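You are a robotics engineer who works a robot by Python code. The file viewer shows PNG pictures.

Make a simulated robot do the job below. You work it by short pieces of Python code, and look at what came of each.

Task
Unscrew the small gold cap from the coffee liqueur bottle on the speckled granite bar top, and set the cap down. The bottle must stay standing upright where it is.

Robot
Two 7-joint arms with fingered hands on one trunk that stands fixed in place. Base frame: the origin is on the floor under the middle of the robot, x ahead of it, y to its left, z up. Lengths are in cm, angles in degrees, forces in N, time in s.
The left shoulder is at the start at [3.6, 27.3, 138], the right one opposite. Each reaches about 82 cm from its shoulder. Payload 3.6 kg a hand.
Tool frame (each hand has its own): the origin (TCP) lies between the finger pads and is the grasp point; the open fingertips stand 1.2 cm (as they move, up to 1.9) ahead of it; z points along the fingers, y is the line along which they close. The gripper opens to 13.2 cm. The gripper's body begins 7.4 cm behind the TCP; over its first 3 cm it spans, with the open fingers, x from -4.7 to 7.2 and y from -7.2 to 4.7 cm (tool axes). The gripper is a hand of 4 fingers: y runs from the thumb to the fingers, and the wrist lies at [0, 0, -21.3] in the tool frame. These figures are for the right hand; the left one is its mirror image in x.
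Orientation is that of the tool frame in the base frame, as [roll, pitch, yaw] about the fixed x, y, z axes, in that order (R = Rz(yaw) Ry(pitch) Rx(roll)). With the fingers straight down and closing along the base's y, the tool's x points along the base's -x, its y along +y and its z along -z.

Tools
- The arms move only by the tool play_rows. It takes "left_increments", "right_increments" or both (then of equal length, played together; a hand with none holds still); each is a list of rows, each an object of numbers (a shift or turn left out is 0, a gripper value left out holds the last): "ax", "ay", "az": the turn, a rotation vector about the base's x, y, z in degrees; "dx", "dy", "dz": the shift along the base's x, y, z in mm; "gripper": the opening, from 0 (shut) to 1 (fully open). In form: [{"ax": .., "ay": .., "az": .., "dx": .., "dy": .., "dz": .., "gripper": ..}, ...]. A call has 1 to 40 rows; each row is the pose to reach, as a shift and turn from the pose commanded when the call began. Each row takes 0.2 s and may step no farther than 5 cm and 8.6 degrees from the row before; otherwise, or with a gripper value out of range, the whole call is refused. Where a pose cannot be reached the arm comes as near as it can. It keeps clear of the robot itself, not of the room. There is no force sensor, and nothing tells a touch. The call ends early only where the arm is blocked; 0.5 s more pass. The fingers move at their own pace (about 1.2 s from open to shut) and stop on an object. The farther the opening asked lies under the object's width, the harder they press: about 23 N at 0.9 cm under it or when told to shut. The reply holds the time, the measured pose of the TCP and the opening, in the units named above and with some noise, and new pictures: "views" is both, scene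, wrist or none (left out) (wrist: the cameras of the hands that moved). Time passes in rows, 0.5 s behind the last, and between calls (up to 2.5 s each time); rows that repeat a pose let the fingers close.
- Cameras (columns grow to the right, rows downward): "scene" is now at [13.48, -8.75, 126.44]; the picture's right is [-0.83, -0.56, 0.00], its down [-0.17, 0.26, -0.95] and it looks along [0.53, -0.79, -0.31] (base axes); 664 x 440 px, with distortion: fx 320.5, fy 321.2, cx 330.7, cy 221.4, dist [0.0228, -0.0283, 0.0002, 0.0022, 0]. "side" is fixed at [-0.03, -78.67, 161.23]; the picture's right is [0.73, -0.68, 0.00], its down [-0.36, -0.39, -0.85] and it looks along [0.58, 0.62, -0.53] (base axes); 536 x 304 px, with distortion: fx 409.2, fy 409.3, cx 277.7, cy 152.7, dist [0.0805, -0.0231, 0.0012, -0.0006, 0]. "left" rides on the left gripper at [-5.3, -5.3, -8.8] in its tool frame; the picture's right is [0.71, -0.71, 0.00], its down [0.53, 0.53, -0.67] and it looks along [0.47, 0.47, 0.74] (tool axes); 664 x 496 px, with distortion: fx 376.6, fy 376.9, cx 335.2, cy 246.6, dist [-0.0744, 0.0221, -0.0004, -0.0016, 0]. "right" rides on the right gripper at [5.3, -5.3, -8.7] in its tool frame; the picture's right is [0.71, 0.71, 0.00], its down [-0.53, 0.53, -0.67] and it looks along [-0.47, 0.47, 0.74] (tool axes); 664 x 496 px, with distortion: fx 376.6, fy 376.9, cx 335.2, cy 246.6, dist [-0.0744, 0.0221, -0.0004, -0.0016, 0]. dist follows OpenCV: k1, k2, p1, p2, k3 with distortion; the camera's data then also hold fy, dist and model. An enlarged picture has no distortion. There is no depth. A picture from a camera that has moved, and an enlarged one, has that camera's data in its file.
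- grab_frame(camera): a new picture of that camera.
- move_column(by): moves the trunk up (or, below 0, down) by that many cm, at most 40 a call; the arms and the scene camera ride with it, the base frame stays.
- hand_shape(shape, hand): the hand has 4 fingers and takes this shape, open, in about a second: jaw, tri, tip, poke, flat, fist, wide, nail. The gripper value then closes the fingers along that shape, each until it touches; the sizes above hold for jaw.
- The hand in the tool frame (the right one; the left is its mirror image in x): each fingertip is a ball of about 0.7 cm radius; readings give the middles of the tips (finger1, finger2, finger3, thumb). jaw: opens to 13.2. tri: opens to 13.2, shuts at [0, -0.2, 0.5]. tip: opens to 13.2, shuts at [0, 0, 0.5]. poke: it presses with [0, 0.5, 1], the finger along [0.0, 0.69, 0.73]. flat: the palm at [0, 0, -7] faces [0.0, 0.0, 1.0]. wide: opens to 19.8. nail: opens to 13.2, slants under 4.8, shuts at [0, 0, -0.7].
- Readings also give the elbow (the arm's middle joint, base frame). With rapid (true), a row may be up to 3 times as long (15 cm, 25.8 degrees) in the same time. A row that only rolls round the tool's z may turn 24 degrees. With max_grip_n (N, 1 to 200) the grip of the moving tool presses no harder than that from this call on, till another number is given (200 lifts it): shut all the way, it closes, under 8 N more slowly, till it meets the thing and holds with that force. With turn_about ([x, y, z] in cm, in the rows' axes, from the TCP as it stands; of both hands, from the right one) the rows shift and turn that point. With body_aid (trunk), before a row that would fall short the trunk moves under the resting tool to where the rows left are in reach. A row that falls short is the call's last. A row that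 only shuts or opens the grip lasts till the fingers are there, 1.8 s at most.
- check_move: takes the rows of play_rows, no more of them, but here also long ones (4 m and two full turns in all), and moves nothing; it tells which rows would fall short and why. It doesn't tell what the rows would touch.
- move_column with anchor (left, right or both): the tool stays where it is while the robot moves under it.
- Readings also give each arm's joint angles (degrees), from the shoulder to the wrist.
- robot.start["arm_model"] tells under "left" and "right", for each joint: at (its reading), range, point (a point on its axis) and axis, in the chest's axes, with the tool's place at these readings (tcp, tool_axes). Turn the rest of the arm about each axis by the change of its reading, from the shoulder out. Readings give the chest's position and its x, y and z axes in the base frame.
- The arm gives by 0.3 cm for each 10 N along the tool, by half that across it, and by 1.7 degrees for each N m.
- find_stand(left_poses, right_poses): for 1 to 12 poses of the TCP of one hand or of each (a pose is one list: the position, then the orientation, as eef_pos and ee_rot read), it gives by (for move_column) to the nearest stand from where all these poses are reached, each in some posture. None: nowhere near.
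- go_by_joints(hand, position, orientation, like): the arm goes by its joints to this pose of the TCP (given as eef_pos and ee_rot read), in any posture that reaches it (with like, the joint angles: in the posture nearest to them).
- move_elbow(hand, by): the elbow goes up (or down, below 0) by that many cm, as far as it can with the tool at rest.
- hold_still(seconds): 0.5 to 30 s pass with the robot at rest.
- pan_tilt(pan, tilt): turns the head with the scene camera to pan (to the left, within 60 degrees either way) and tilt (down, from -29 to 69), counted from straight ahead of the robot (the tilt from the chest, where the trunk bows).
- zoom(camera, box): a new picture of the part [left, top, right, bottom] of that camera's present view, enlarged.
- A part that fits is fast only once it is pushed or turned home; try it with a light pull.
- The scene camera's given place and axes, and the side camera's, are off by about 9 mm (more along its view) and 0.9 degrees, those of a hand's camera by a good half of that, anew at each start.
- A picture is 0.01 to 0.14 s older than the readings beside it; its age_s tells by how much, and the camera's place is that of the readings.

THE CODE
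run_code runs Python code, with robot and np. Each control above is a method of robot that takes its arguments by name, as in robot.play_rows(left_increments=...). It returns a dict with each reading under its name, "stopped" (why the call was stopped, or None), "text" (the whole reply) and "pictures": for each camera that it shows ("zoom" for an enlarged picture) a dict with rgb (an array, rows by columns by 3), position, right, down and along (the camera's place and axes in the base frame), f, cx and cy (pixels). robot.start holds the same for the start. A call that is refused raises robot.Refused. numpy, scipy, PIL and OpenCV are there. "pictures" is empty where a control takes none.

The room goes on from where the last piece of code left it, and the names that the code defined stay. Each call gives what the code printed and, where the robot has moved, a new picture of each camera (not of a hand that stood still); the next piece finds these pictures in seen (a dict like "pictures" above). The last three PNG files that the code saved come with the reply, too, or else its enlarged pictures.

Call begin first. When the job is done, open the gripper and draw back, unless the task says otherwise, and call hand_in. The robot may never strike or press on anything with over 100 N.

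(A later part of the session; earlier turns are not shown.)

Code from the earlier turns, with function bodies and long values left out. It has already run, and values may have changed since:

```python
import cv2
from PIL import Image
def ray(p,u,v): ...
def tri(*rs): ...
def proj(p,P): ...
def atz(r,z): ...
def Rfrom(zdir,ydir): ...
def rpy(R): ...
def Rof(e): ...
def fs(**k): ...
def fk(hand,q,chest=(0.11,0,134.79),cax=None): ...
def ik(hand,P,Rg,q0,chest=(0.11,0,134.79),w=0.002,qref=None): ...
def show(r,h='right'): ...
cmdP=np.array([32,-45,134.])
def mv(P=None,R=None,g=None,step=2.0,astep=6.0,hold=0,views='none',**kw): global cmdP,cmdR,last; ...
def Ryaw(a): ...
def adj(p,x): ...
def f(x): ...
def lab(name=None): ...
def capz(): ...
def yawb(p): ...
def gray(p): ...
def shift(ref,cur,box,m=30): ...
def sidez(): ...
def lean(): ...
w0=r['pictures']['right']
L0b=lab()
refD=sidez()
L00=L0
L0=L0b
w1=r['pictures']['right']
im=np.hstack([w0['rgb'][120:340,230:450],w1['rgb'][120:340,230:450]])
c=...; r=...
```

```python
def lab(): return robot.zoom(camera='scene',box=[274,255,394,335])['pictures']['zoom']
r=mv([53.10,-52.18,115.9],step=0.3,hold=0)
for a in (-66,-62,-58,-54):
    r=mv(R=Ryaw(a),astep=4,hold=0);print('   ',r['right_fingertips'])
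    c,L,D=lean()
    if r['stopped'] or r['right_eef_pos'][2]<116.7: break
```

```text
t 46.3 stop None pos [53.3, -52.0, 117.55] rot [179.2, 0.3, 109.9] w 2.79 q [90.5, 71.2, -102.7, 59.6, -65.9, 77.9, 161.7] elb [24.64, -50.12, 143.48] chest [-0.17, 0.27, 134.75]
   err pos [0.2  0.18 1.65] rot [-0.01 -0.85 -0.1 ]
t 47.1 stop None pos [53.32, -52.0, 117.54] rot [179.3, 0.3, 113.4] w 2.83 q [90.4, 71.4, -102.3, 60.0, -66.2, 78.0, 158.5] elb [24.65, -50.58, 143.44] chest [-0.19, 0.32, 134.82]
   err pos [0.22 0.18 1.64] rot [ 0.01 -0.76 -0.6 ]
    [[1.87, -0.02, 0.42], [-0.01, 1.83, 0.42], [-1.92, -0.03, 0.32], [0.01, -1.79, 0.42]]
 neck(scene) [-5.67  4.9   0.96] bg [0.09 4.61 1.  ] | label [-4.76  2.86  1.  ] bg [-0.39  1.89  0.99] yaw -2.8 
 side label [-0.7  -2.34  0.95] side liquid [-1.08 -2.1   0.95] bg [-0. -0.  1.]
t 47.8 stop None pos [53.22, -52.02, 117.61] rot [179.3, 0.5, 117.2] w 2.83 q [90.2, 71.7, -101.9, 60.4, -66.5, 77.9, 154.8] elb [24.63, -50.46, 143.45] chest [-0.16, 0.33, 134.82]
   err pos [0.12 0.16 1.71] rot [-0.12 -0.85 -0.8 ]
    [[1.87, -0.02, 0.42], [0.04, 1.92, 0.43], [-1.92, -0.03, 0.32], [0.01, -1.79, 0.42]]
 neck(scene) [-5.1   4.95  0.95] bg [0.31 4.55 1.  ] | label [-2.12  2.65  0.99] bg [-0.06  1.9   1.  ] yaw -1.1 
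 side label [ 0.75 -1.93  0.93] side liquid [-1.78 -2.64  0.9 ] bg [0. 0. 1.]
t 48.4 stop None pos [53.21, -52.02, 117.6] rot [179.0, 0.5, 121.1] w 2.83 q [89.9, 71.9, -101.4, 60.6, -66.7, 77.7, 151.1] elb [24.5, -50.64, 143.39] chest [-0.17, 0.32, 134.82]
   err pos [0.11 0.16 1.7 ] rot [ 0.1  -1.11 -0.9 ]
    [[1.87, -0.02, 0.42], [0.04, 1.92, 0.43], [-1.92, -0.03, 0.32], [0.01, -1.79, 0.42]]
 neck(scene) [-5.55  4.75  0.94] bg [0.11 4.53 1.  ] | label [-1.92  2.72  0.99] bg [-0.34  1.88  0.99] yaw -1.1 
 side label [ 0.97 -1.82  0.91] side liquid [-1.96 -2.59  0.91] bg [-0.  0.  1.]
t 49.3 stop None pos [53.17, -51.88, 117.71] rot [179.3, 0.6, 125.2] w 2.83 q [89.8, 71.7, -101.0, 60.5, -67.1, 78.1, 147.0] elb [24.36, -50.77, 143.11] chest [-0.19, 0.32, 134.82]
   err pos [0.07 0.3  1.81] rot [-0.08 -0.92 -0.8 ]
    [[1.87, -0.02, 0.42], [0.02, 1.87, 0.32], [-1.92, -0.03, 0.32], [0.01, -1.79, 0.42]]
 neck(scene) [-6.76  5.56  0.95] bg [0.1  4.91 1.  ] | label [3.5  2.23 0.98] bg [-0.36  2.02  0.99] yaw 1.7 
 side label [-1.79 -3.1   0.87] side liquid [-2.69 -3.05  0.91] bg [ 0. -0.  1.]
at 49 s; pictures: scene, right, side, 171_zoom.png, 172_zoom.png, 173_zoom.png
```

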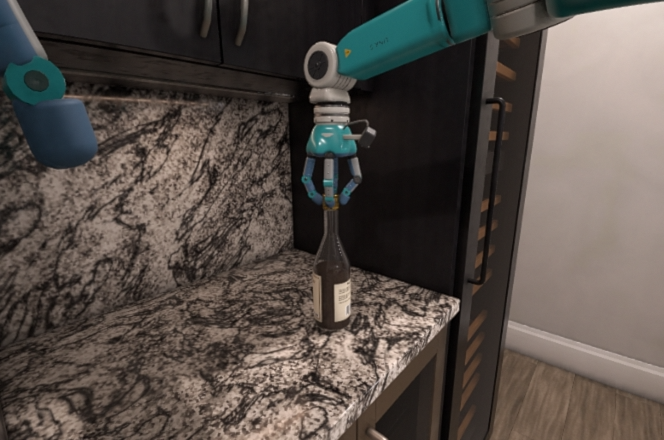

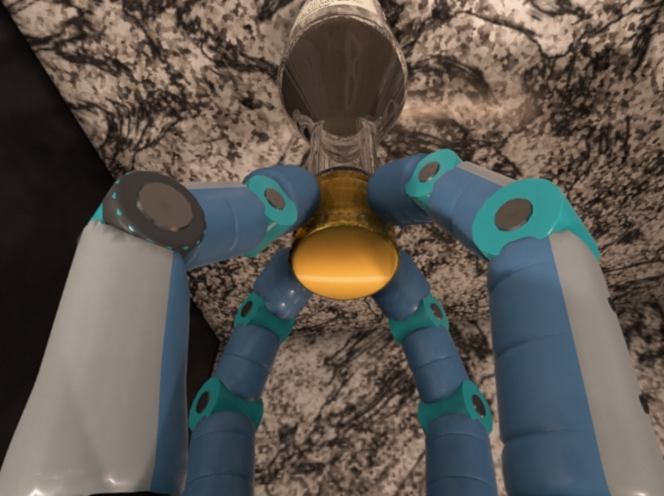

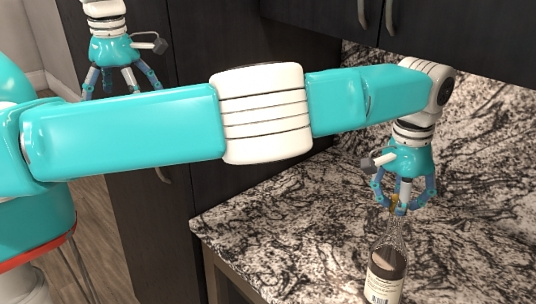

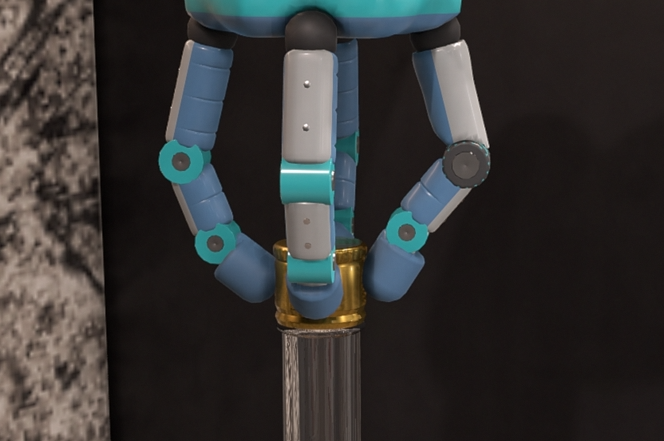

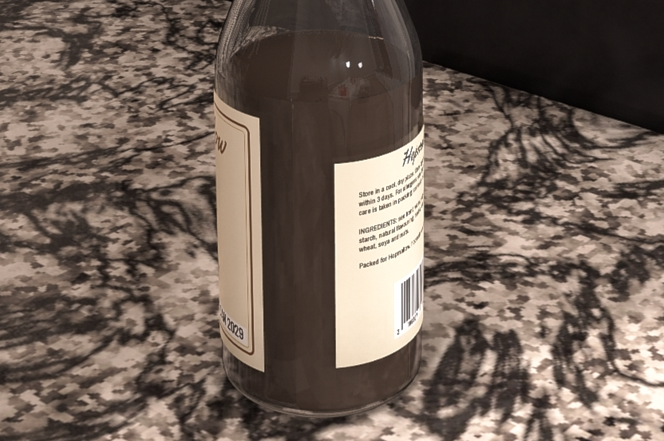

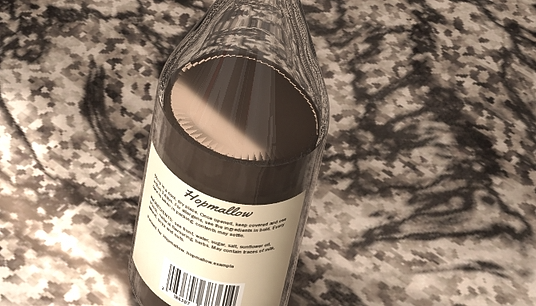

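```python
for a in (-48,-42,-36,-30,-24):
    r=mv(R=Ryaw(a),astep=6,hold=0)
    c,L,D=lean()
    if r['stopped'] or r['right_eef_pos'][2]<116.7 or yawb(L)[2]>16: break
```

```text
t 49.8 stop None pos [53.17, -51.88, 117.71] rot [179.5, 0.7, 131.3] w 2.83 q [89.4, 71.7, -100.4, 60.3, -67.4, 78.4, 141.0] elb [24.59, -50.88, 143.35] chest [-0.2, 0.33, 134.82]
   err pos [0.07 0.3  1.81] rot [-0.19 -0.84 -0.7 ]
 neck(scene) [-6.9   5.57  0.95] bg [0.1 4.8 1. ] | label [9.01 1.45 0.97] bg [-0.37  1.97  0.99] yaw 5.1 
 side label [-4.07 -3.93  0.86] side liquid [-3.26 -2.8   0.84] bg [0. 0. 1.]
t 50.3 stop None pos [53.17, -51.89, 117.71] rot [179.4, 0.6, 137.4] w 2.83 q [89.1, 71.6, -99.8, 60.1, -67.7, 78.7, 134.8] elb [24.44, -50.82, 143.07] chest [-0.21, 0.33, 134.82]
   err pos [0.07 0.29 1.81] rot [ 0.04 -0.85 -0.6 ]
 neck(scene) [-7.13  6.01  0.97] bg [-0.09  4.99  1.  ] | label [8.92 1.52 0.97] bg [-0.66  2.15  0.99] yaw 5.1 
 side label [-4.17 -3.86  0.86] side liquid [-3.32 -2.81  0.87] bg [0. 0. 1.]
t 50.9 stop None pos [53.16, -51.89, 117.72] rot [179.5, 0.6, 143.3] w 2.83 q [88.7, 71.8, -99.1, 60.2, -67.9, 78.8, 128.9] elb [24.44, -50.82, 143.07] chest [-0.2, 0.35, 134.82]
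   err pos [0.06 0.29 1.82] rot [ 0.05 -0.78 -0.7 ]
 neck(scene) [-6.41  6.05  0.95] bg [0.3  5.06 1.  ] | label [10.66  1.43  0.97] bg [-0.08  2.07  0.99] yaw 5.7 
 side label [-4.27 -3.79  0.86] side liquid [-3.64 -3.34  0.89] bg [0. 0. 1.]
t 51.6 stop None pos [53.17, -51.87, 117.72] rot [179.7, 0.6, 149.8] w 2.83 q [88.5, 71.7, -98.5, 60.2, -68.4, 79.2, 122.8] elb [24.82, -50.48, 142.57] chest [-0.18, 0.31, 134.82]
   err pos [0.07 0.31 1.82] rot [-0.04 -0.67 -0.2 ]
 neck(scene) [-7.02  5.49  0.96] bg [-0.14  4.63  1.  ] | label [10.05  1.41  0.97] bg [-0.71  2.03  0.99] yaw 5.7 
 side label [-4.52 -3.91  0.85] side liquid [-3.79 -3.1   0.87] bg [0. 0. 1.]
t 52.1 stop None pos [53.17, -51.86, 117.73] rot [179.4, 0.8, 155.6] w 2.83 q [88.1, 72.0, -97.8, 60.6, -68.7, 79.0, 116.9] elb [24.17, -50.75, 142.62] chest [-0.17, 0.31, 134.82]
   err pos [0.07 0.32 1.83] rot [ 0.22 -0.98 -0.4 ]
 neck(scene) [-7.01  5.46  0.96] bg [-0.05  4.5   1.  ] | label [10.25  1.43  0.97] bg [-0.58  1.99  0.99] yaw 5.7 
 side label [-4.48 -3.75  0.86] side liquid [-3.82 -3.15  0.89] bg [-0.  0.  1.]
at 52 s; pictures: scene, right, side, 192_zoom.png, 193_zoom.png, 194_zoom.png
```

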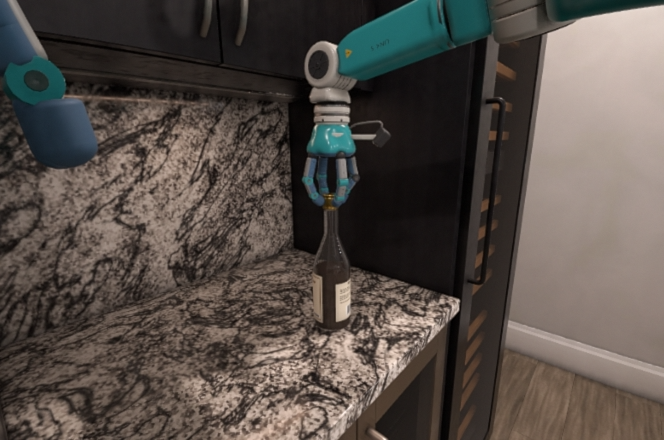

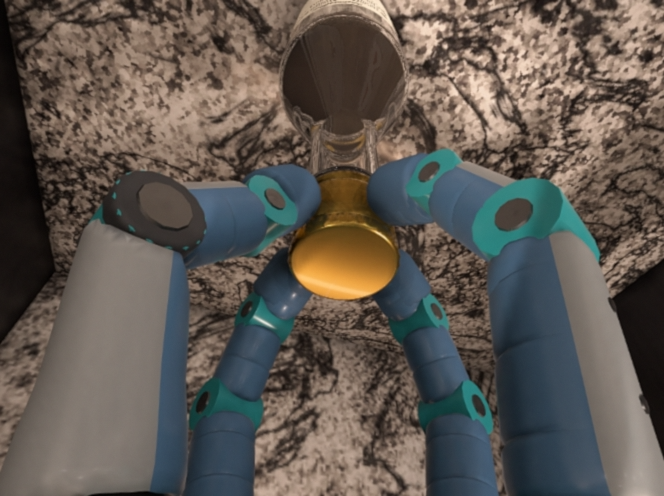

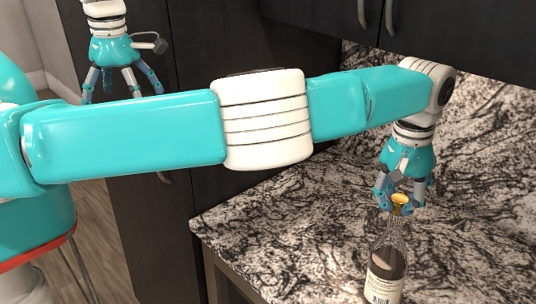

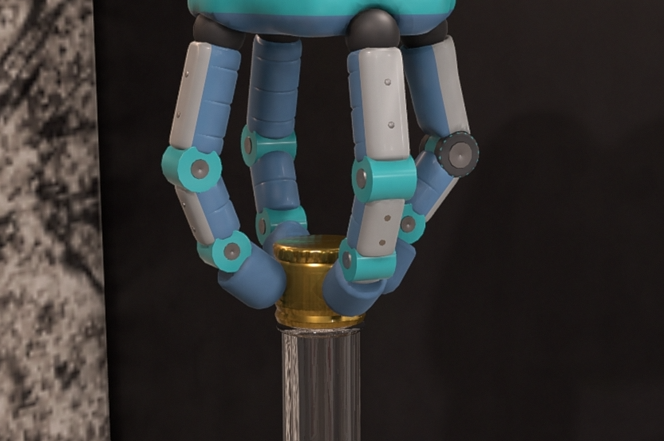

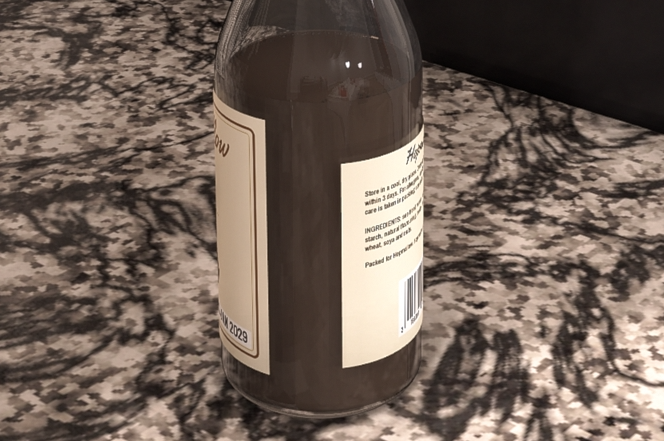

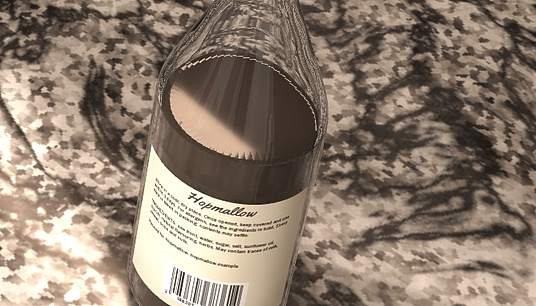

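```python
for a,P in ((-12,[53.12,-52.12,116.3]),(0,[53.13,-52.05,116.8]),(15,[53.15,-51.98,117.2]),(35,[53.15,-51.95,117.5])):
    r=mv(P,R=Ryaw(a),astep=6,hold=0)
    c,L,D=lean()
    if r['stopped'] or yawb(L)[2]>12: break
```

```text
t 53.0 stop None pos [53.18, -51.88, 117.74] rot [179.5, 0.8, 167.6] w 2.82 q [87.6, 72.0, -96.7, 60.4, -69.2, 79.8, 105.1] elb [24.23, -50.63, 142.58] chest [-0.03, 0.23, 134.76]
   err pos [0.06 0.24 1.44] rot [ 0.32 -0.89 -0.4 ]
 neck(scene) [-5.75  4.64  0.95] bg [0.22 3.48 1.  ] | label [11.5   0.99  0.97] bg [0.06 1.38 0.99] yaw 6.3 
 side label [-4.94 -3.77  0.85] side liquid [-3.99 -2.96  0.9 ] bg [-0.  0.  1.]
t 53.7 stop None pos [53.15, -51.86, 117.66] rot [179.8, 0.3, 179.8] w 2.82 q [87.3, 71.9, -95.6, 60.4, -70.0, 80.8, 93.3] elb [24.33, -50.59, 142.66] chest [0.05, 0.06, 134.86]
   err pos [0.02 0.19 0.86] rot [ 0.2 -0.3 -0.2]
 neck(scene) [-5.57  3.37  0.95] bg [0.21 1.99 1.  ] | label [12.49  0.33  0.97] bg [-0.04  0.76  0.99] yaw 6.8 
 side label [-5.09 -3.82  0.86] side liquid [-4.62 -3.3   0.88] bg [0. 0. 1.]
t 54.7 stop None pos [53.16, -51.87, 117.71] rot [179.9, 0.2, -165.0] w 2.77 q [86.7, 72.0, -94.2, 60.5, -70.8, 81.4, 78.3] elb [24.5, -51.24, 142.48] chest [0.02, 0.08, 134.85]
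   err pos [0.01 0.11 0.51] rot [ 0.15 -0.17  0.  ]
 neck(scene) [-4.72  2.23  0.95] bg [0.33 1.1  1.  ] | label [14.31 -0.26  0.97] bg [0.46 0.41 0.98] yaw 8.0 
 side label [-5.88 -4.04  0.86] side liquid [-4.92 -3.18  0.9 ] bg [0. 0. 1.]
t 55.8 stop None pos [53.14, -51.86, 117.8] rot [-179.8, 0.1, -145.1] w 2.8 q [85.8, 72.0, -92.5, 60.5, -71.9, 82.1, 58.7] elb [24.09, -50.89, 142.43] chest [-0.0, 0.05, 134.86]
   err pos [-0.01  0.09  0.3 ] rot [-0.11 -0.2  -0.1 ]
 neck(scene) [-3.35  2.38  0.94] bg [-0.08  1.15  1.  ] | label [19.06 -1.03  0.96] bg [-0.08  0.43  0.98] yaw 10.3 
 side label [-5.59 -2.96  0.85] side liquid [-5.74 -2.73  0.88] bg [0. 0. 1.]
at 56 s; pictures: scene, right, side, 209_zoom.png, 210_zoom.png, 211_zoom.png
```

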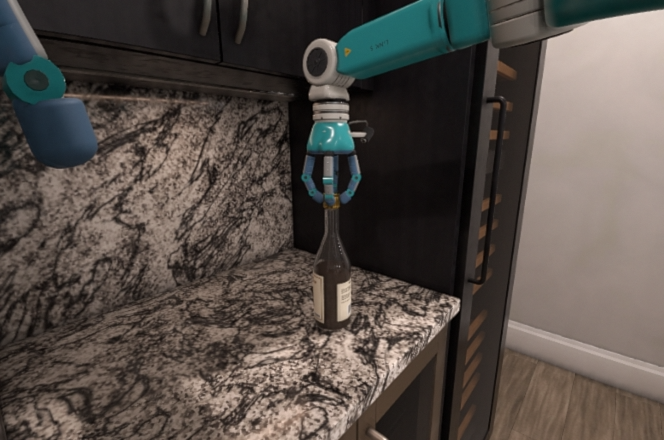

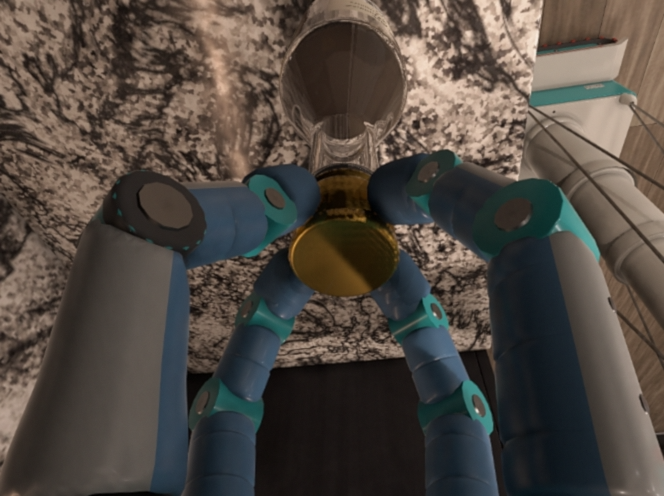

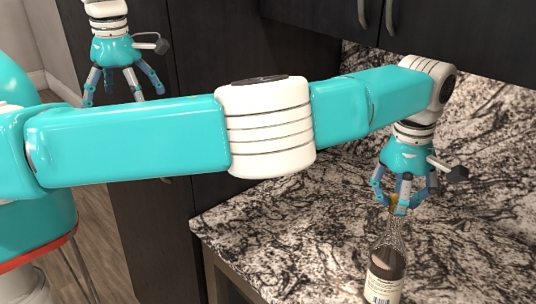

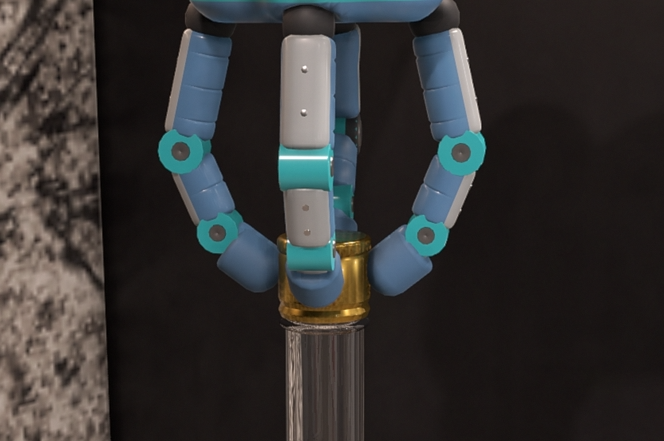

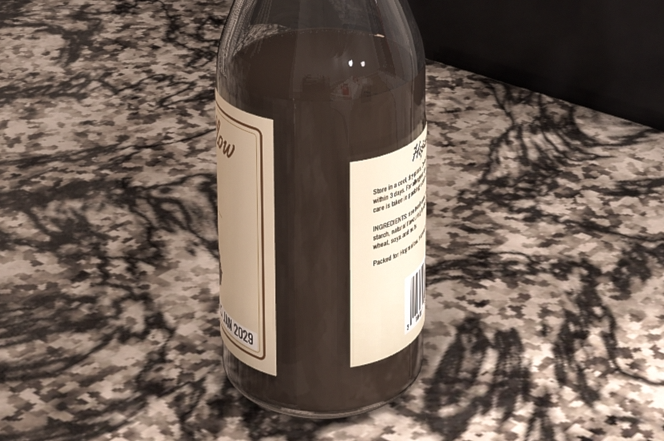

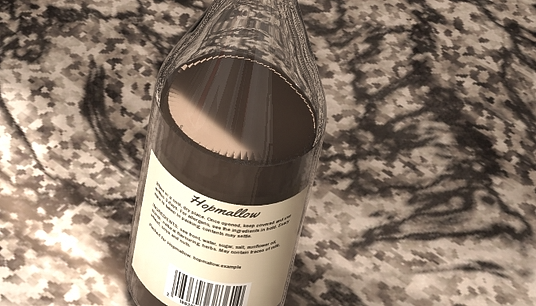

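```python
def yawb2(p):
    g=gray(p);row=g[270:330].mean(0);d=np.diff(cv2.GaussianBlur(row[None],(5,1),0)[0])
    a=300+np.argmax(d[300:415]);b=236+np.argmin(d[236:a-20])
    # two label edges give the heading free of sideways shift
    return int(a),int(b)
r=mv([53.13,-52.02,117.0],step=0.3)
ya=35
for a in (60,85,110,135,160):
    r=mv([53.13,-52.02,cmdP[2]+0.02],R=Ryaw(a),astep=8,hold=0)
    c,L,D=lean();print(yawb2(L))
    if r['stopped'] or yawb(L)[2]>15 or r['right_eef_pos'][2]<117.2: break
```

```text
t 56.5 stop None pos [53.14, -51.85, 117.83] rot [-179.7, 0.2, -145.1] w 2.79 q [85.7, 72.1, -92.4, 60.8, -72.0, 81.8, 58.8] elb [24.15, -51.18, 142.35] chest [0.15, 0.04, 134.81]
   err pos [0.01 0.17 0.83] rot [-0.13 -0.34 -0.1 ]
t 57.7 stop None pos [53.16, -51.83, 117.85] rot [-179.7, 0.0, -119.8] w 2.79 q [86.3, 72.1, -93.3, 60.8, -71.6, 81.6, 33.6] elb [24.48, -50.82, 142.28] chest [0.09, 0.1, 134.77]
   err pos [0.03 0.19 0.83] rot [-0.15 -0.26  0.2 ]
 neck(scene) [-3.11  1.66  0.97] bg [0.6  0.82 0.99] | label [21.07 -2.25  0.96] bg [ 0.57 -1.    0.99] yaw 12.0 
 side label [-6.73 -3.09  0.85] side liquid [-6.58 -2.87  0.76] bg [-0.  0.  1.]
(352, 277)
t 59.0 stop None pos [53.15, -51.88, 117.88] rot [-179.7, 0.2, -95.2] w 2.8 q [85.0, 72.1, -91.0, 60.4, -72.5, 82.5, 8.7] elb [24.21, -50.87, 141.82] chest [0.05, 0.09, 134.77]
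   err pos [0.02 0.14 0.84] rot [ 0.17 -0.32 -0.2 ]
 neck(scene) [-2.32  1.83  0.96] bg [0.18 1.19 1.  ] | label [24.2  -3.14  0.95] bg [ 0.08 -0.76  0.99] yaw 13.7 
 side label [-6.   -1.99  0.85] side liquid [-5.82 -1.91  0.78] bg [0. 0. 1.]
(355, 280)
t 60.1 stop None pos [53.2, -51.76, 117.74] rot [-179.8, -0.1, -70.1] w 2.8 q [84.0, 72.0, -88.8, 60.4, -74.0, 83.3, -16.1] elb [24.39, -51.04, 141.82] chest [-0.01, 0.13, 134.83]
   err pos [0.07 0.26 0.68] rot [-0.03 -0.22 -0.1 ]
 neck(scene) [-1.69  1.47  0.95] bg [-0.29  1.45  0.99] | label [30.   -5.1   0.94] bg [-0.56 -0.53  0.98] yaw 16.7 
 side label [-5.63 -0.92  0.84] side liquid [-4.37 -0.24  0.9 ] bg [0.01 0.   1.  ]
(360, 286)
at 60 s; pictures: scene, right, side, 223_zoom.png, 224_zoom.png, 225_zoom.png
```

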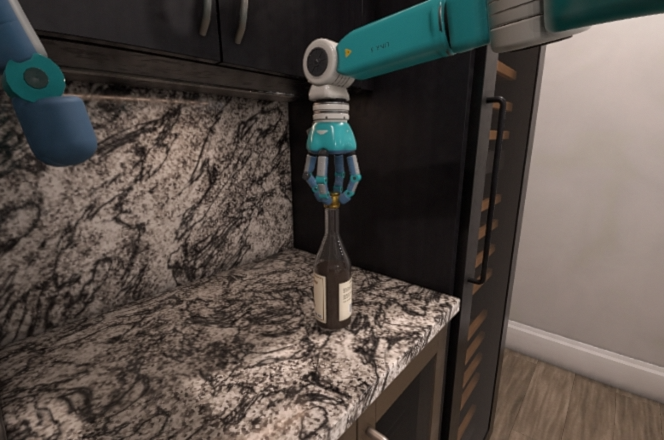

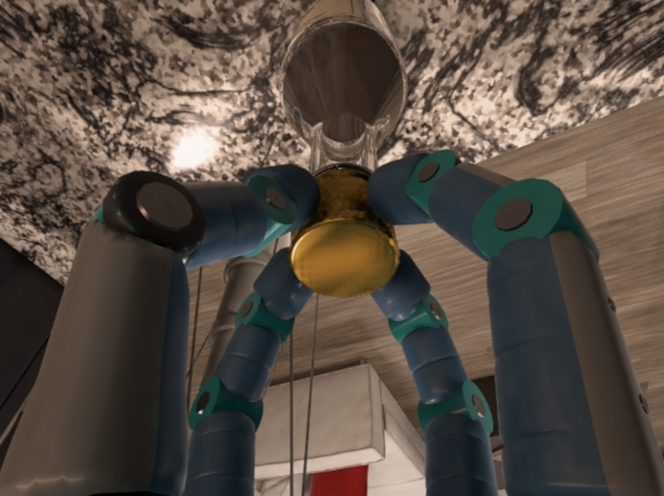

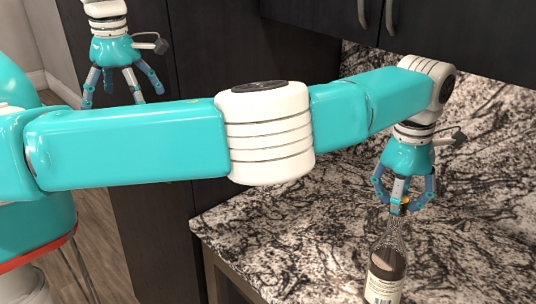

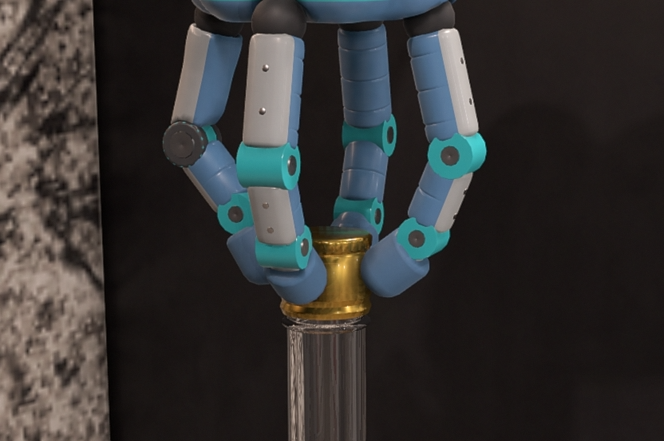

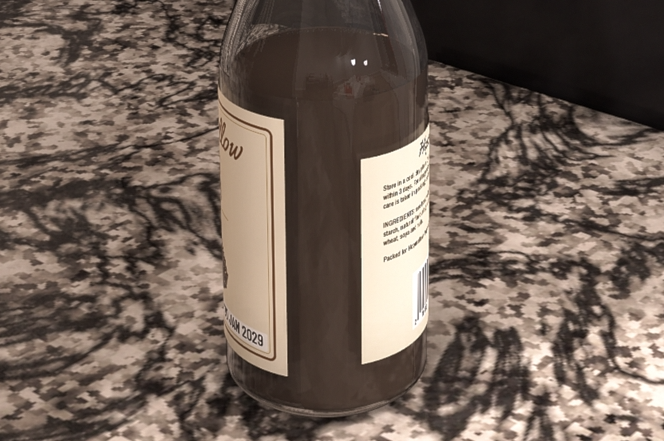

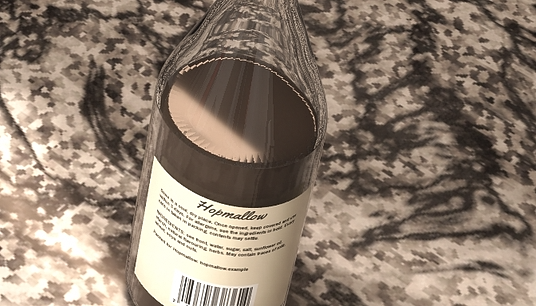

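```python
r=mv([53.17,-51.9,117.8],step=0.3,hold=1)
r=mv(g=0.42,hold=2,views='wrist');w0=r['pictures']['right']
r=mv([53.17,-51.88,114.0],step=0.8,hold=1,views='wrist');w1=r['pictures']['right']
L=lab();print(yawb2(L),yawb2(L00));c=capz()
im=np.hstack([w0['rgb'][120:400,200:480],w1['rgb'][160:440,200:480]])
Image.fromarray(im).resize((im.shape[1]*2,im.shape[0]*2),Image.LANCZOS).save('a.png')
Image.fromarray(c['rgb']).save('b.png');Image.fromarray(L['rgb']).save('c.png')
```

```text
t 61.4 stop None pos [53.32, -51.83, 117.9] rot [179.9, 0.1, -69.8] w 2.74 q [84.3, 71.9, -88.8, 60.3, -74.0, 83.9, -16.1] elb [24.16, -51.01, 141.58] chest [0.09, -0.06, 134.66]
   err pos [0.15 0.07 0.1 ] rot [0.06 0.13 0.2 ]
t 62.9 stop None pos [53.29, -51.84, 117.91] rot [180.0, 0.0, -69.8] w 5.59 q [84.2, 72.1, -88.8, 60.5, -74.0, 83.8, -16.1] elb [24.25, -51.03, 141.8] chest [0.1, -0.06, 134.67]
   err pos [0.12 0.06 0.11] rot [-0.   0.   0.2]
t 64.3 stop None pos [53.12, -51.82, 113.85] rot [180.0, 0.1, -69.8] w 5.59 q [80.2, 71.2, -89.0, 61.5, -74.5, 79.2, -15.5] elb [24.35, -51.36, 140.26] chest [0.1, -0.07, 134.67]
   err pos [-0.05  0.06 -0.15] rot [0.09 0.03 0.2 ]
(363, 288) (334, 264)
at 64 s; pictures: scene, right, side, a.png, b.png, c.png
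```

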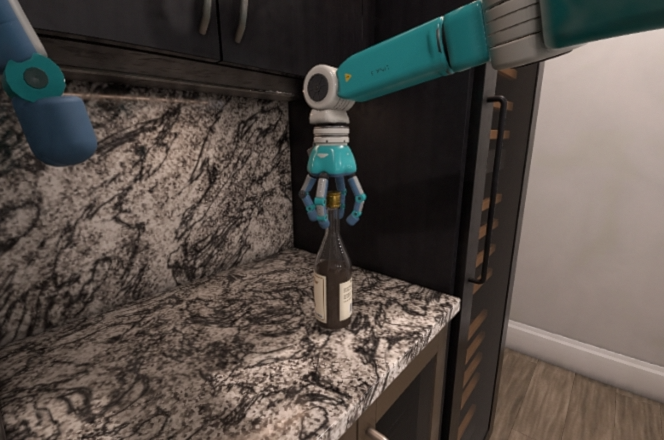

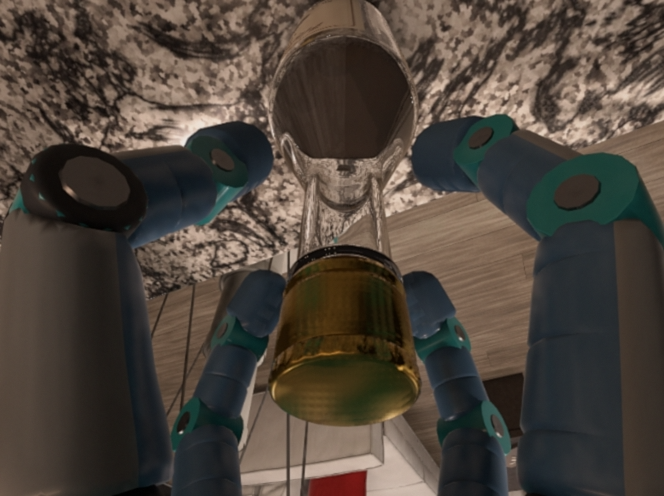

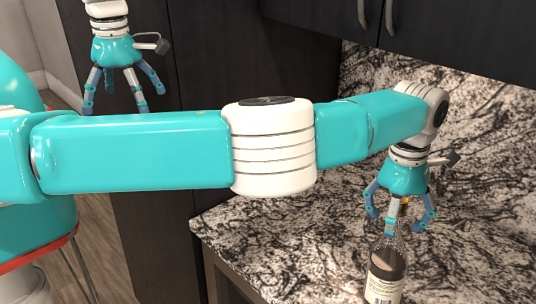

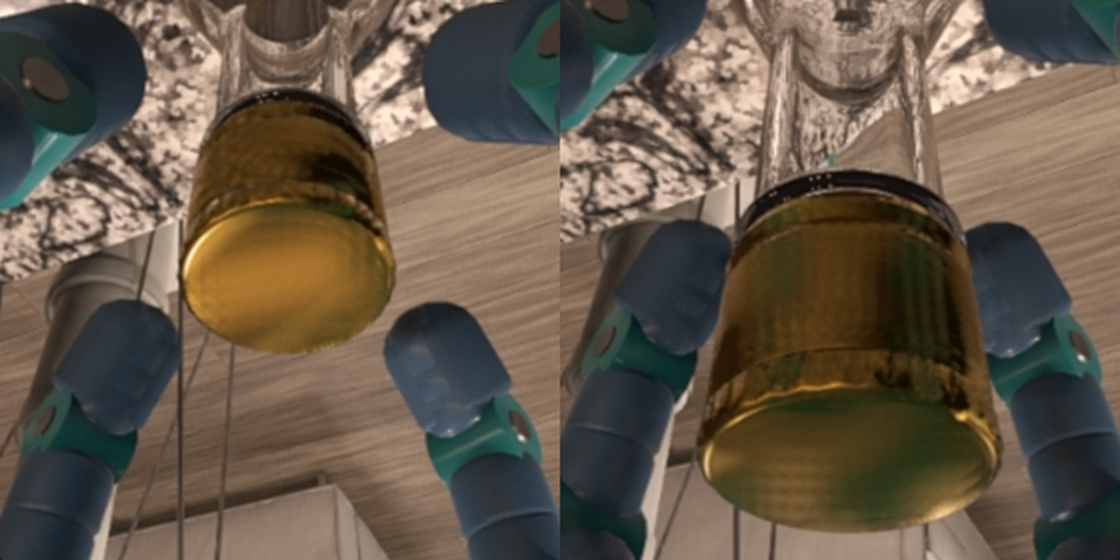

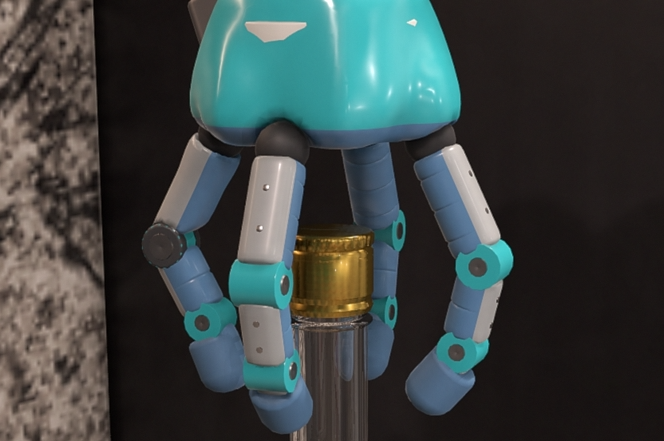

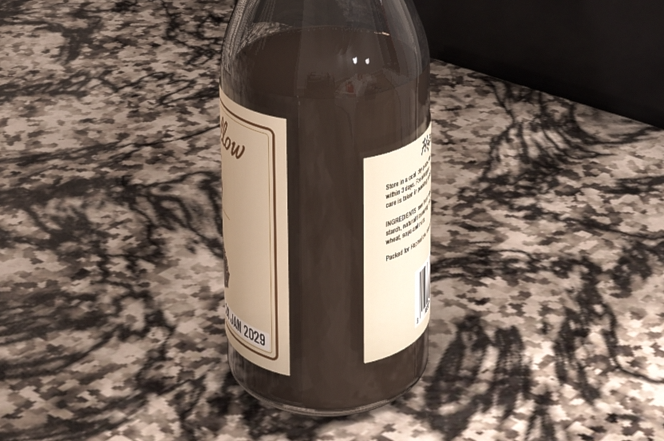

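```python
r=mv(g=0.0,hold=3,max_grip_n=6);print('   ',r['right_fingertips'])
r=mv(g=0.0,hold=1,max_grip_n=12)
r=mv(R=Ryaw(81),astep=4,hold=1)
print(yawb2(lab()))
r=mv(g=0.42,hold=2)
r=mv([53.17,-51.88,118.2],step=1.0,hold=0)
r=mv(R=Ryaw(0),astep=20)
r=mv(R=Ryaw(-70),astep=20,hold=1,views='wrist');w0=r['pictures']['right']
L=lab();print(yawb2(L),yawb2(L00));c=capz()
```

```text
t 67.2 stop None pos [53.12, -51.79, 113.9] rot [180.0, 0.0, -69.8] w 2.13 q [80.3, 71.2, -89.0, 61.5, -74.5, 79.3, -15.4] elb [24.35, -51.36, 140.26] chest [0.09, -0.07, 134.67]
   err pos [-0.05  0.09 -0.1 ] rot [-0.   0.   0.2]
    [[1.68, 0.05, 0.58], [0.03, 1.72, 0.58], [-1.79, 0.03, 0.44], [-0.04, -1.77, 0.51]]
t 68.1 stop None pos [53.13, -51.79, 113.85] rot [180.0, 0.0, -69.8] w 2.18 q [80.2, 71.2, -89.0, 61.5, -74.5, 79.2, -15.4] elb [24.35, -51.36, 140.26] chest [0.1, -0.08, 134.67]
   err pos [-0.04  0.09 -0.15] rot [-0.   0.   0.2]
t 70.4 stop None pos [53.15, -51.78, 113.95] rot [179.8, 0.0, -98.9] w 2.18 q [80.7, 70.8, -90.0, 60.7, -73.8, 79.2, 13.1] elb [24.63, -51.22, 140.25] chest [0.1, -0.06, 134.67]
   err pos [-0.02  0.1  -0.05] rot [0.03 0.2  0.1 ]
(306, 242)
t 72.1 stop None pos [53.16, -51.77, 113.94] rot [179.8, 0.0, -98.9] w 5.45 q [80.7, 70.8, -90.0, 60.7, -73.8, 79.2, 13.0] elb [24.63, -51.22, 140.25] chest [0.1, -0.06, 134.67]
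   err pos [-0.01  0.11 -0.06] rot [0.03 0.2  0.1 ]
t 74.1 stop None pos [53.0, -51.81, 118.26] rot [179.8, 0.0, -98.9] w 5.45 q [84.8, 72.2, -89.4, 60.7, -73.6, 84.0, 12.9] elb [24.42, -50.75, 141.77] chest [0.1, -0.06, 134.67]
   err pos [-0.17  0.07  0.06] rot [0.03 0.2  0.1 ]
t 75.5 stop None pos [53.27, -52.01, 118.11] rot [-180.0, -0.3, -179.9] w 5.45 q [87.3, 71.9, -94.9, 60.3, -70.6, 82.0, 93.1] elb [24.51, -50.85, 142.87] chest [0.13, -0.09, 134.97]
   err pos [ 0.1  -0.13 -0.09] rot [-0.   0.3  0.1]
t 76.9 stop None pos [53.3, -51.83, 118.31] rot [180.0, 0.1, 109.9] w 5.45 q [91.8, 71.6, -102.8, 60.6, -66.2, 79.5, 162.6] elb [24.64, -50.34, 143.54] chest [0.12, -0.04, 134.68]
   err pos [0.13 0.05 0.11] rot [-0.09 -0.03 -0.1 ]
(305, 242) (334, 264)
at 77 s; pictures: scene, right, side, 236_zoom.png, 241_zoom.png, 242_zoom.png
```

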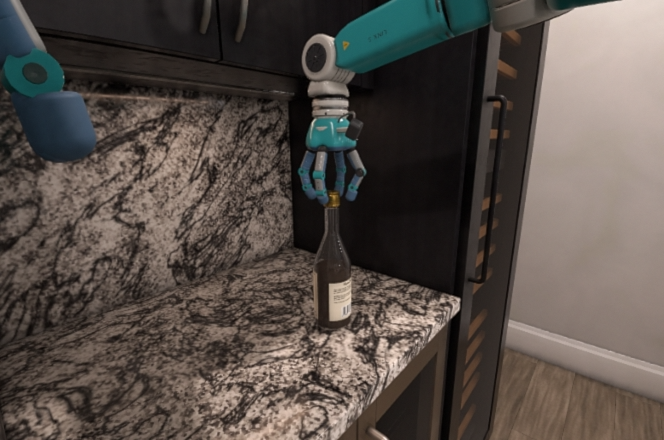

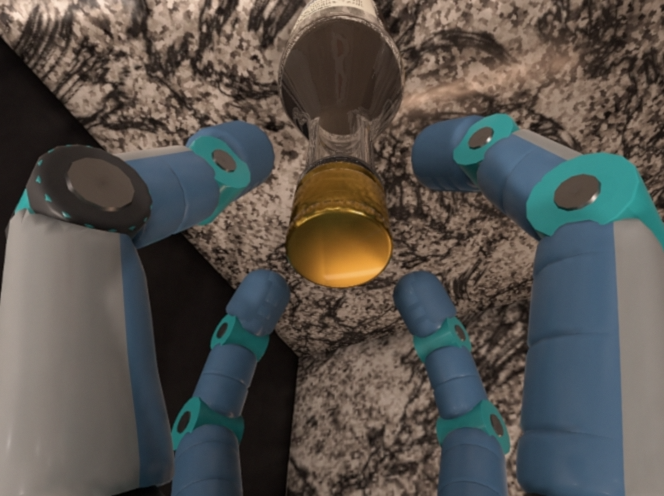

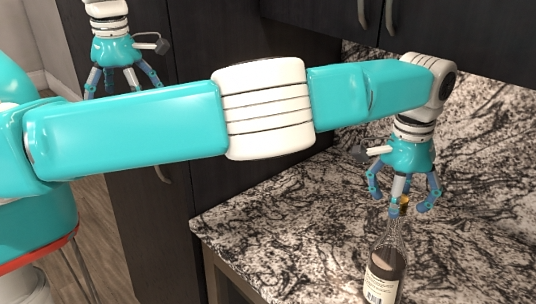

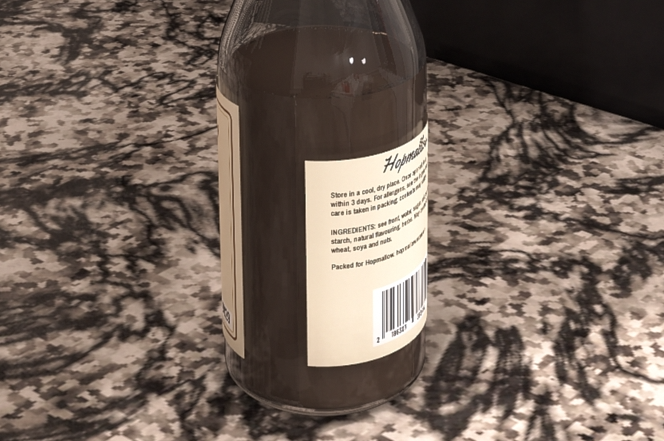

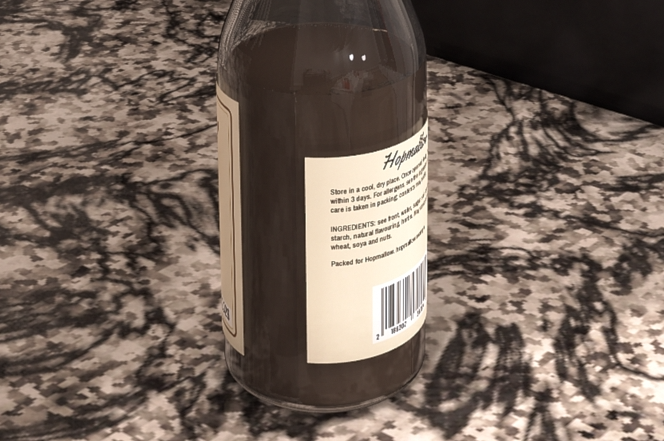

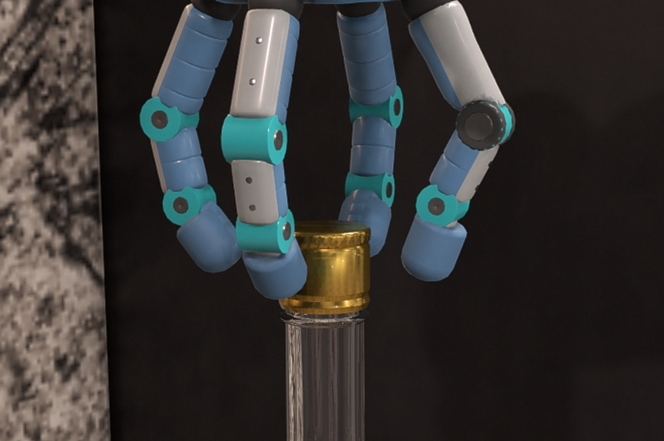

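```python
def yawb2(p):
    g=gray(p);row=g[290:340].mean(0);d=np.diff(cv2.GaussianBlur(row[None],(5,1),0)[0])
    a=270+np.argmax(d[270:415]);return int(a),round(float(np.degrees(np.arcsin((a-325)/101)))-1.7,1)
r=mv([53.14,-51.96,117.95],hold=1)
capRef=capz();L0=lab();refD=sidez()
r=mv(g=0.0,hold=3,max_grip_n=5)
r=mv(g=0.0,hold=2,max_grip_n=200);print('   ',r['right_fingertips'])
r=mv([53.12,-52.02,117.3],step=0.3)
caps=[capz()['rgb'][200:360,250:410]]
for a in (-30,10,50,90):
    r=mv([53.12,-52.02,cmdP[2]+0.04],R=Ryaw(a),astep=12,hold=0)
    c,L,D=lean();print(yawb2(L));caps.append(c['rgb'][200:360,250:410])
    if r['stopped'] or yawb2(L)[1]>15 or r['right_eef_pos'][2]<117.4: break
im=np.hstack(caps);Image.fromarray(im).resize((im.shape[1]*2,im.shape[0]*2),Image.LANCZOS).save('a.png')
Image.fromarray(L['rgb']).save('c.png')
```

```text
t 77.3 stop None pos [53.15, -51.92, 117.95] rot [-179.9, 0.1, 110.0] w 5.45 q [91.5, 71.7, -102.7, 60.5, -66.2, 79.3, 162.2] elb [24.63, -50.35, 143.62] chest [0.12, -0.05, 134.68]
   err pos [0.01 0.04 0.  ] rot [-0.13  0.06 -0.  ]
t 79.3 stop None pos [53.15, -51.87, 117.96] rot [-179.9, 0.1, 110.1] w 2.52 q [91.5, 71.7, -102.7, 60.5, -66.2, 79.3, 162.2] elb [24.63, -50.35, 143.62] chest [0.12, -0.03, 134.68]
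   err pos [0.01 0.09 0.01] rot [-0.13  0.06  0.1 ]
t 80.0 stop None pos [53.14, -51.88, 117.92] rot [-179.9, 0.0, 110.0] w 2.47 q [91.5, 71.7, -102.7, 60.5, -66.1, 79.3, 162.2] elb [24.63, -50.35, 143.62] chest [0.13, -0.04, 134.68]
   err pos [ 0.    0.08 -0.03] rot [-0.03  0.09  0.  ]
    [[1.96, 0.02, 0.55], [-0.01, 2.0, 0.43], [-1.76, -0.01, 0.44], [0.01, -1.92, 0.51]]
t 81.1 stop None pos [53.11, -52.01, 117.86] rot [179.9, 0.2, 110.0] w 2.51 q [91.2, 71.6, -102.6, 60.3, -66.1, 78.9, 162.1] elb [24.63, -50.47, 143.5] chest [0.07, -0.0, 134.67]
   err pos [-0.01  0.01  0.56] rot [-0.15 -0.16  0.  ]
t 82.3 stop None pos [53.15, -51.99, 117.9] rot [179.9, 0.1, 149.8] w 2.56 q [89.1, 72.0, -98.4, 60.4, -68.4, 80.3, 122.9] elb [24.32, -50.85, 143.05] chest [0.11, -0.01, 134.67]
   err pos [0.03 0.03 0.56] rot [ 0.04 -0.14 -0.2 ]
 neck(scene) [-0.02  2.12  0.99] bg [0.31 1.06 1.  ] | label [1.02 0.66 0.99] bg [0.47 0.48 0.98] yaw -13.7 
 side label [0.75 0.2  0.97] side liquid [-0.13 -0.03  0.96] bg [ 0. -0.  1.]
(307, -12.0)
t 83.5 stop None pos [53.25, -52.0, 117.8] rot [179.9, 0.2, -170.2] w 2.56 q [87.1, 72.1, -94.5, 60.3, -70.6, 81.6, 83.4] elb [24.13, -50.88, 142.22] chest [0.08, 0.02, 134.67]
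   err pos [0.13 0.02 0.42] rot [ 0.13 -0.18 -0.2 ]
 neck(scene) [1.79 1.57 0.95] bg [0.21 1.66 1.  ] | label [5.05 0.85 0.99] bg [0.01 0.7  0.99] yaw -12.0 
 side label [2.14 1.83 0.93] side liquid [-1.08  0.38  0.93] bg [ 0. -0.  1.]
(311, -9.7)
t 84.8 stop None pos [53.16, -51.93, 117.93] rot [-179.7, 0.3, -130.0] w 2.56 q [86.8, 72.3, -93.7, 60.8, -71.3, 81.8, 43.5] elb [24.19, -51.02, 142.28] chest [0.07, -0.0, 134.65]
   err pos [0.04 0.09 0.51] rot [ 0.04 -0.42 -0.  ]
 neck(scene) [3.19 0.69 0.97] bg [-0.06  1.33  1.  ] | label [10.6  -0.    0.98] bg [-0.16  0.19  0.99] yaw -8.5 
 side label [-1.08  2.04  0.88] side liquid [-1.08  1.82  0.93] bg [-0. -0.  1.]
(316, -6.8)
t 86.2 stop None pos [53.14, -51.92, 117.93] rot [-179.6, 0.0, -90.3] w 2.56 q [84.9, 72.4, -90.1, 61.0, -73.4, 83.0, 4.2] elb [24.17, -51.22, 141.76] chest [0.06, 0.01, 134.65]
   err pos [0.02 0.1  0.47] rot [-0.  -0.4 -0.3]
 neck(scene) [ 4.68 13.6   0.94] bg [-0.02  1.52  1.  ] | label [14.77 -0.79  0.97] bg [-0.08  0.26  0.99] yaw -5.7 
 side label [1.82 3.75 0.85] side liquid [-0.88  2.24  0.89] bg [ 0. -0.  1.]
(321, -4.0)
at 86 s; pictures: scene, right, side, a.png, c.png
```

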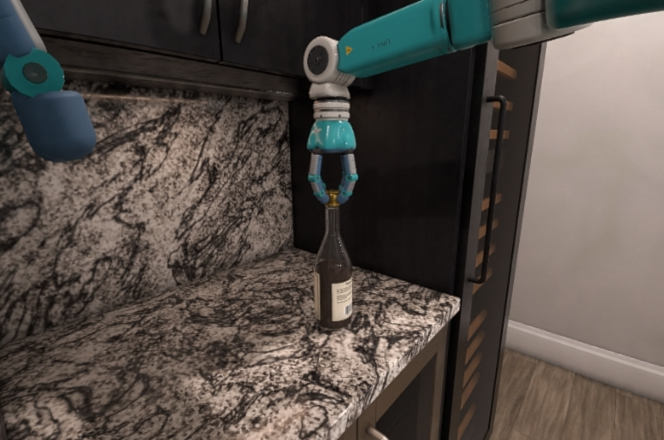

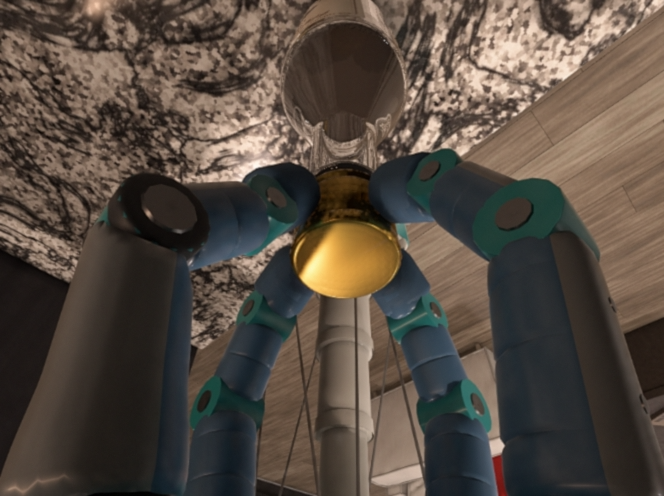

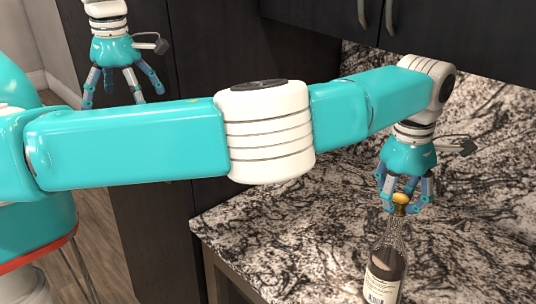

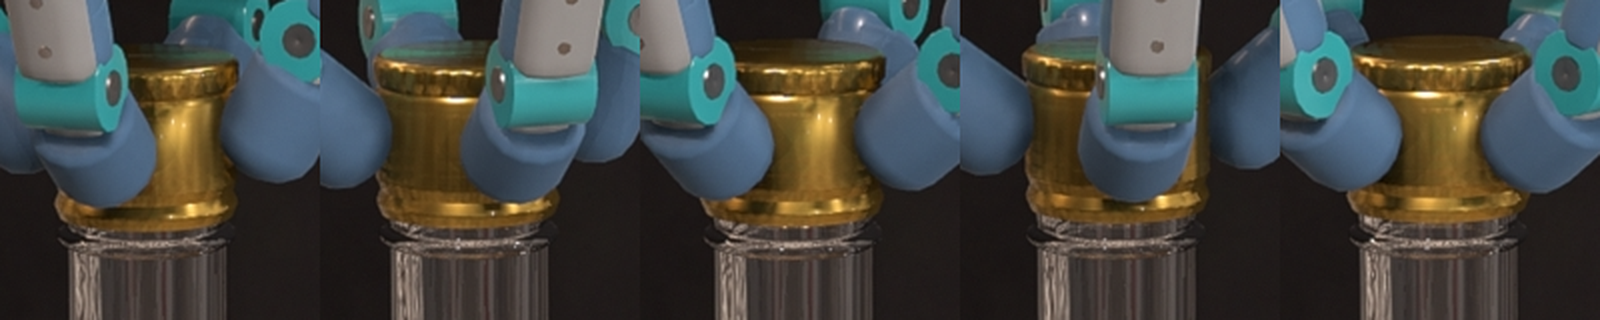

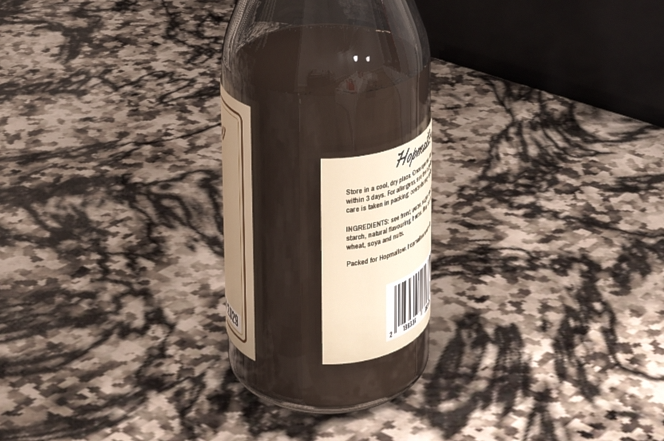

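```python
caps=[c['rgb'][200:360,250:410]]
for a in (130,170,210,245):
    r=mv([53.12,-52.0,cmdP[2]+0.05],R=Ryaw(a),astep=12,hold=0)
    c,L,D=lean();print(yawb2(L));caps.append(c['rgb'][200:360,250:410])
    if r['stopped'] or yawb2(L)[1]>15 or r['right_eef_pos'][2]<117.6: break
im=np.hstack(caps);Image.fromarray(im).resize((im.shape[1]*2,im.shape[0]*2),Image.LANCZOS).save('a.png')
Image.fromarray(L['rgb']).save('c.png')
```

```text
t 87.6 stop None pos [53.14, -51.9, 117.94] rot [-179.8, -0.2, -50.2] w 2.56 q [83.2, 72.4, -86.7, 61.0, -75.1, 84.3, -35.5] elb [24.2, -51.19, 141.54] chest [0.1, -0.0, 134.65]
   err pos [0.02 0.1  0.43] rot [-0.03 -0.28 -0.2 ]
 neck(scene) [4.73 8.61 0.95] bg [0.36 0.91 0.99] | label [ 4.23 -0.    0.97] bg [0.39 0.08 0.99] yaw -4.5 
 side label [0.55 3.03 0.85] side liquid [0.17 2.14 0.81] bg [-0. -0.  1.]
(323, -2.8)
t 88.9 stop None pos [53.03, -51.78, 117.9] rot [-179.9, -0.5, -10.1] w 2.56 q [82.0, 72.4, -85.0, 61.2, -76.0, 84.4, -75.3] elb [24.01, -51.25, 141.11] chest [0.05, 0.04, 134.81]
   err pos [-0.09  0.22  0.34] rot [ 0.01 -0.51 -0.1 ]
 neck(scene) [4.03 5.95 0.97] bg [-0.08  4.63  1.  ] | label [5.13 5.16 0.97] bg [-0.21  5.06  1.  ] yaw -4.0 
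 side label [0.8  3.28 0.85] side liquid [0.96 2.67 0.91] bg [-0. -0.  1.]
(324, -2.3)
t 90.2 stop None pos [53.06, -51.95, 117.97] rot [180.0, -0.1, 29.7] w 2.53 q [80.5, 72.1, -82.0, 60.5, -77.5, 85.8, -115.3] elb [24.2, -51.38, 140.7] chest [0.06, 0.02, 134.81]
   err pos [-0.06  0.05  0.36] rot [ 0.05 -0.09 -0.3 ]
 neck(scene) [3.08 5.26 0.97] bg [-0.09  4.28  1.  ] | label [6.08 3.89 0.97] bg [-0.28  4.95  1.  ] yaw -2.8 
 side label [2.52 3.25 0.85] side liquid [1.95 2.27 0.91] bg [-0. -0.  1.]
(326, -1.1)
t 91.3 stop None pos [53.05, -51.99, 117.96] rot [179.8, 0.0, 64.9] w 2.53 q [80.1, 72.1, -81.5, 60.7, -78.0, 85.8, -150.3] elb [24.21, -51.57, 140.99] chest [0.07, 0.04, 135.04]
   err pos [-0.07  0.01  0.3 ] rot [-0.08 -0.18 -0.1 ]
 neck(scene) [ 3.71 16.    0.94] bg [0.  6.1 1. ] | label [9.76 6.31 0.96] bg [-0.21  7.77  0.99] yaw -1.1 
 side label [2.99 3.15 0.84] side liquid [3.09 2.76 0.86] bg [ 0. -0.  1.]
(329, 0.6)
at 91 s; pictures: scene, right, side, a.png, c.png
```

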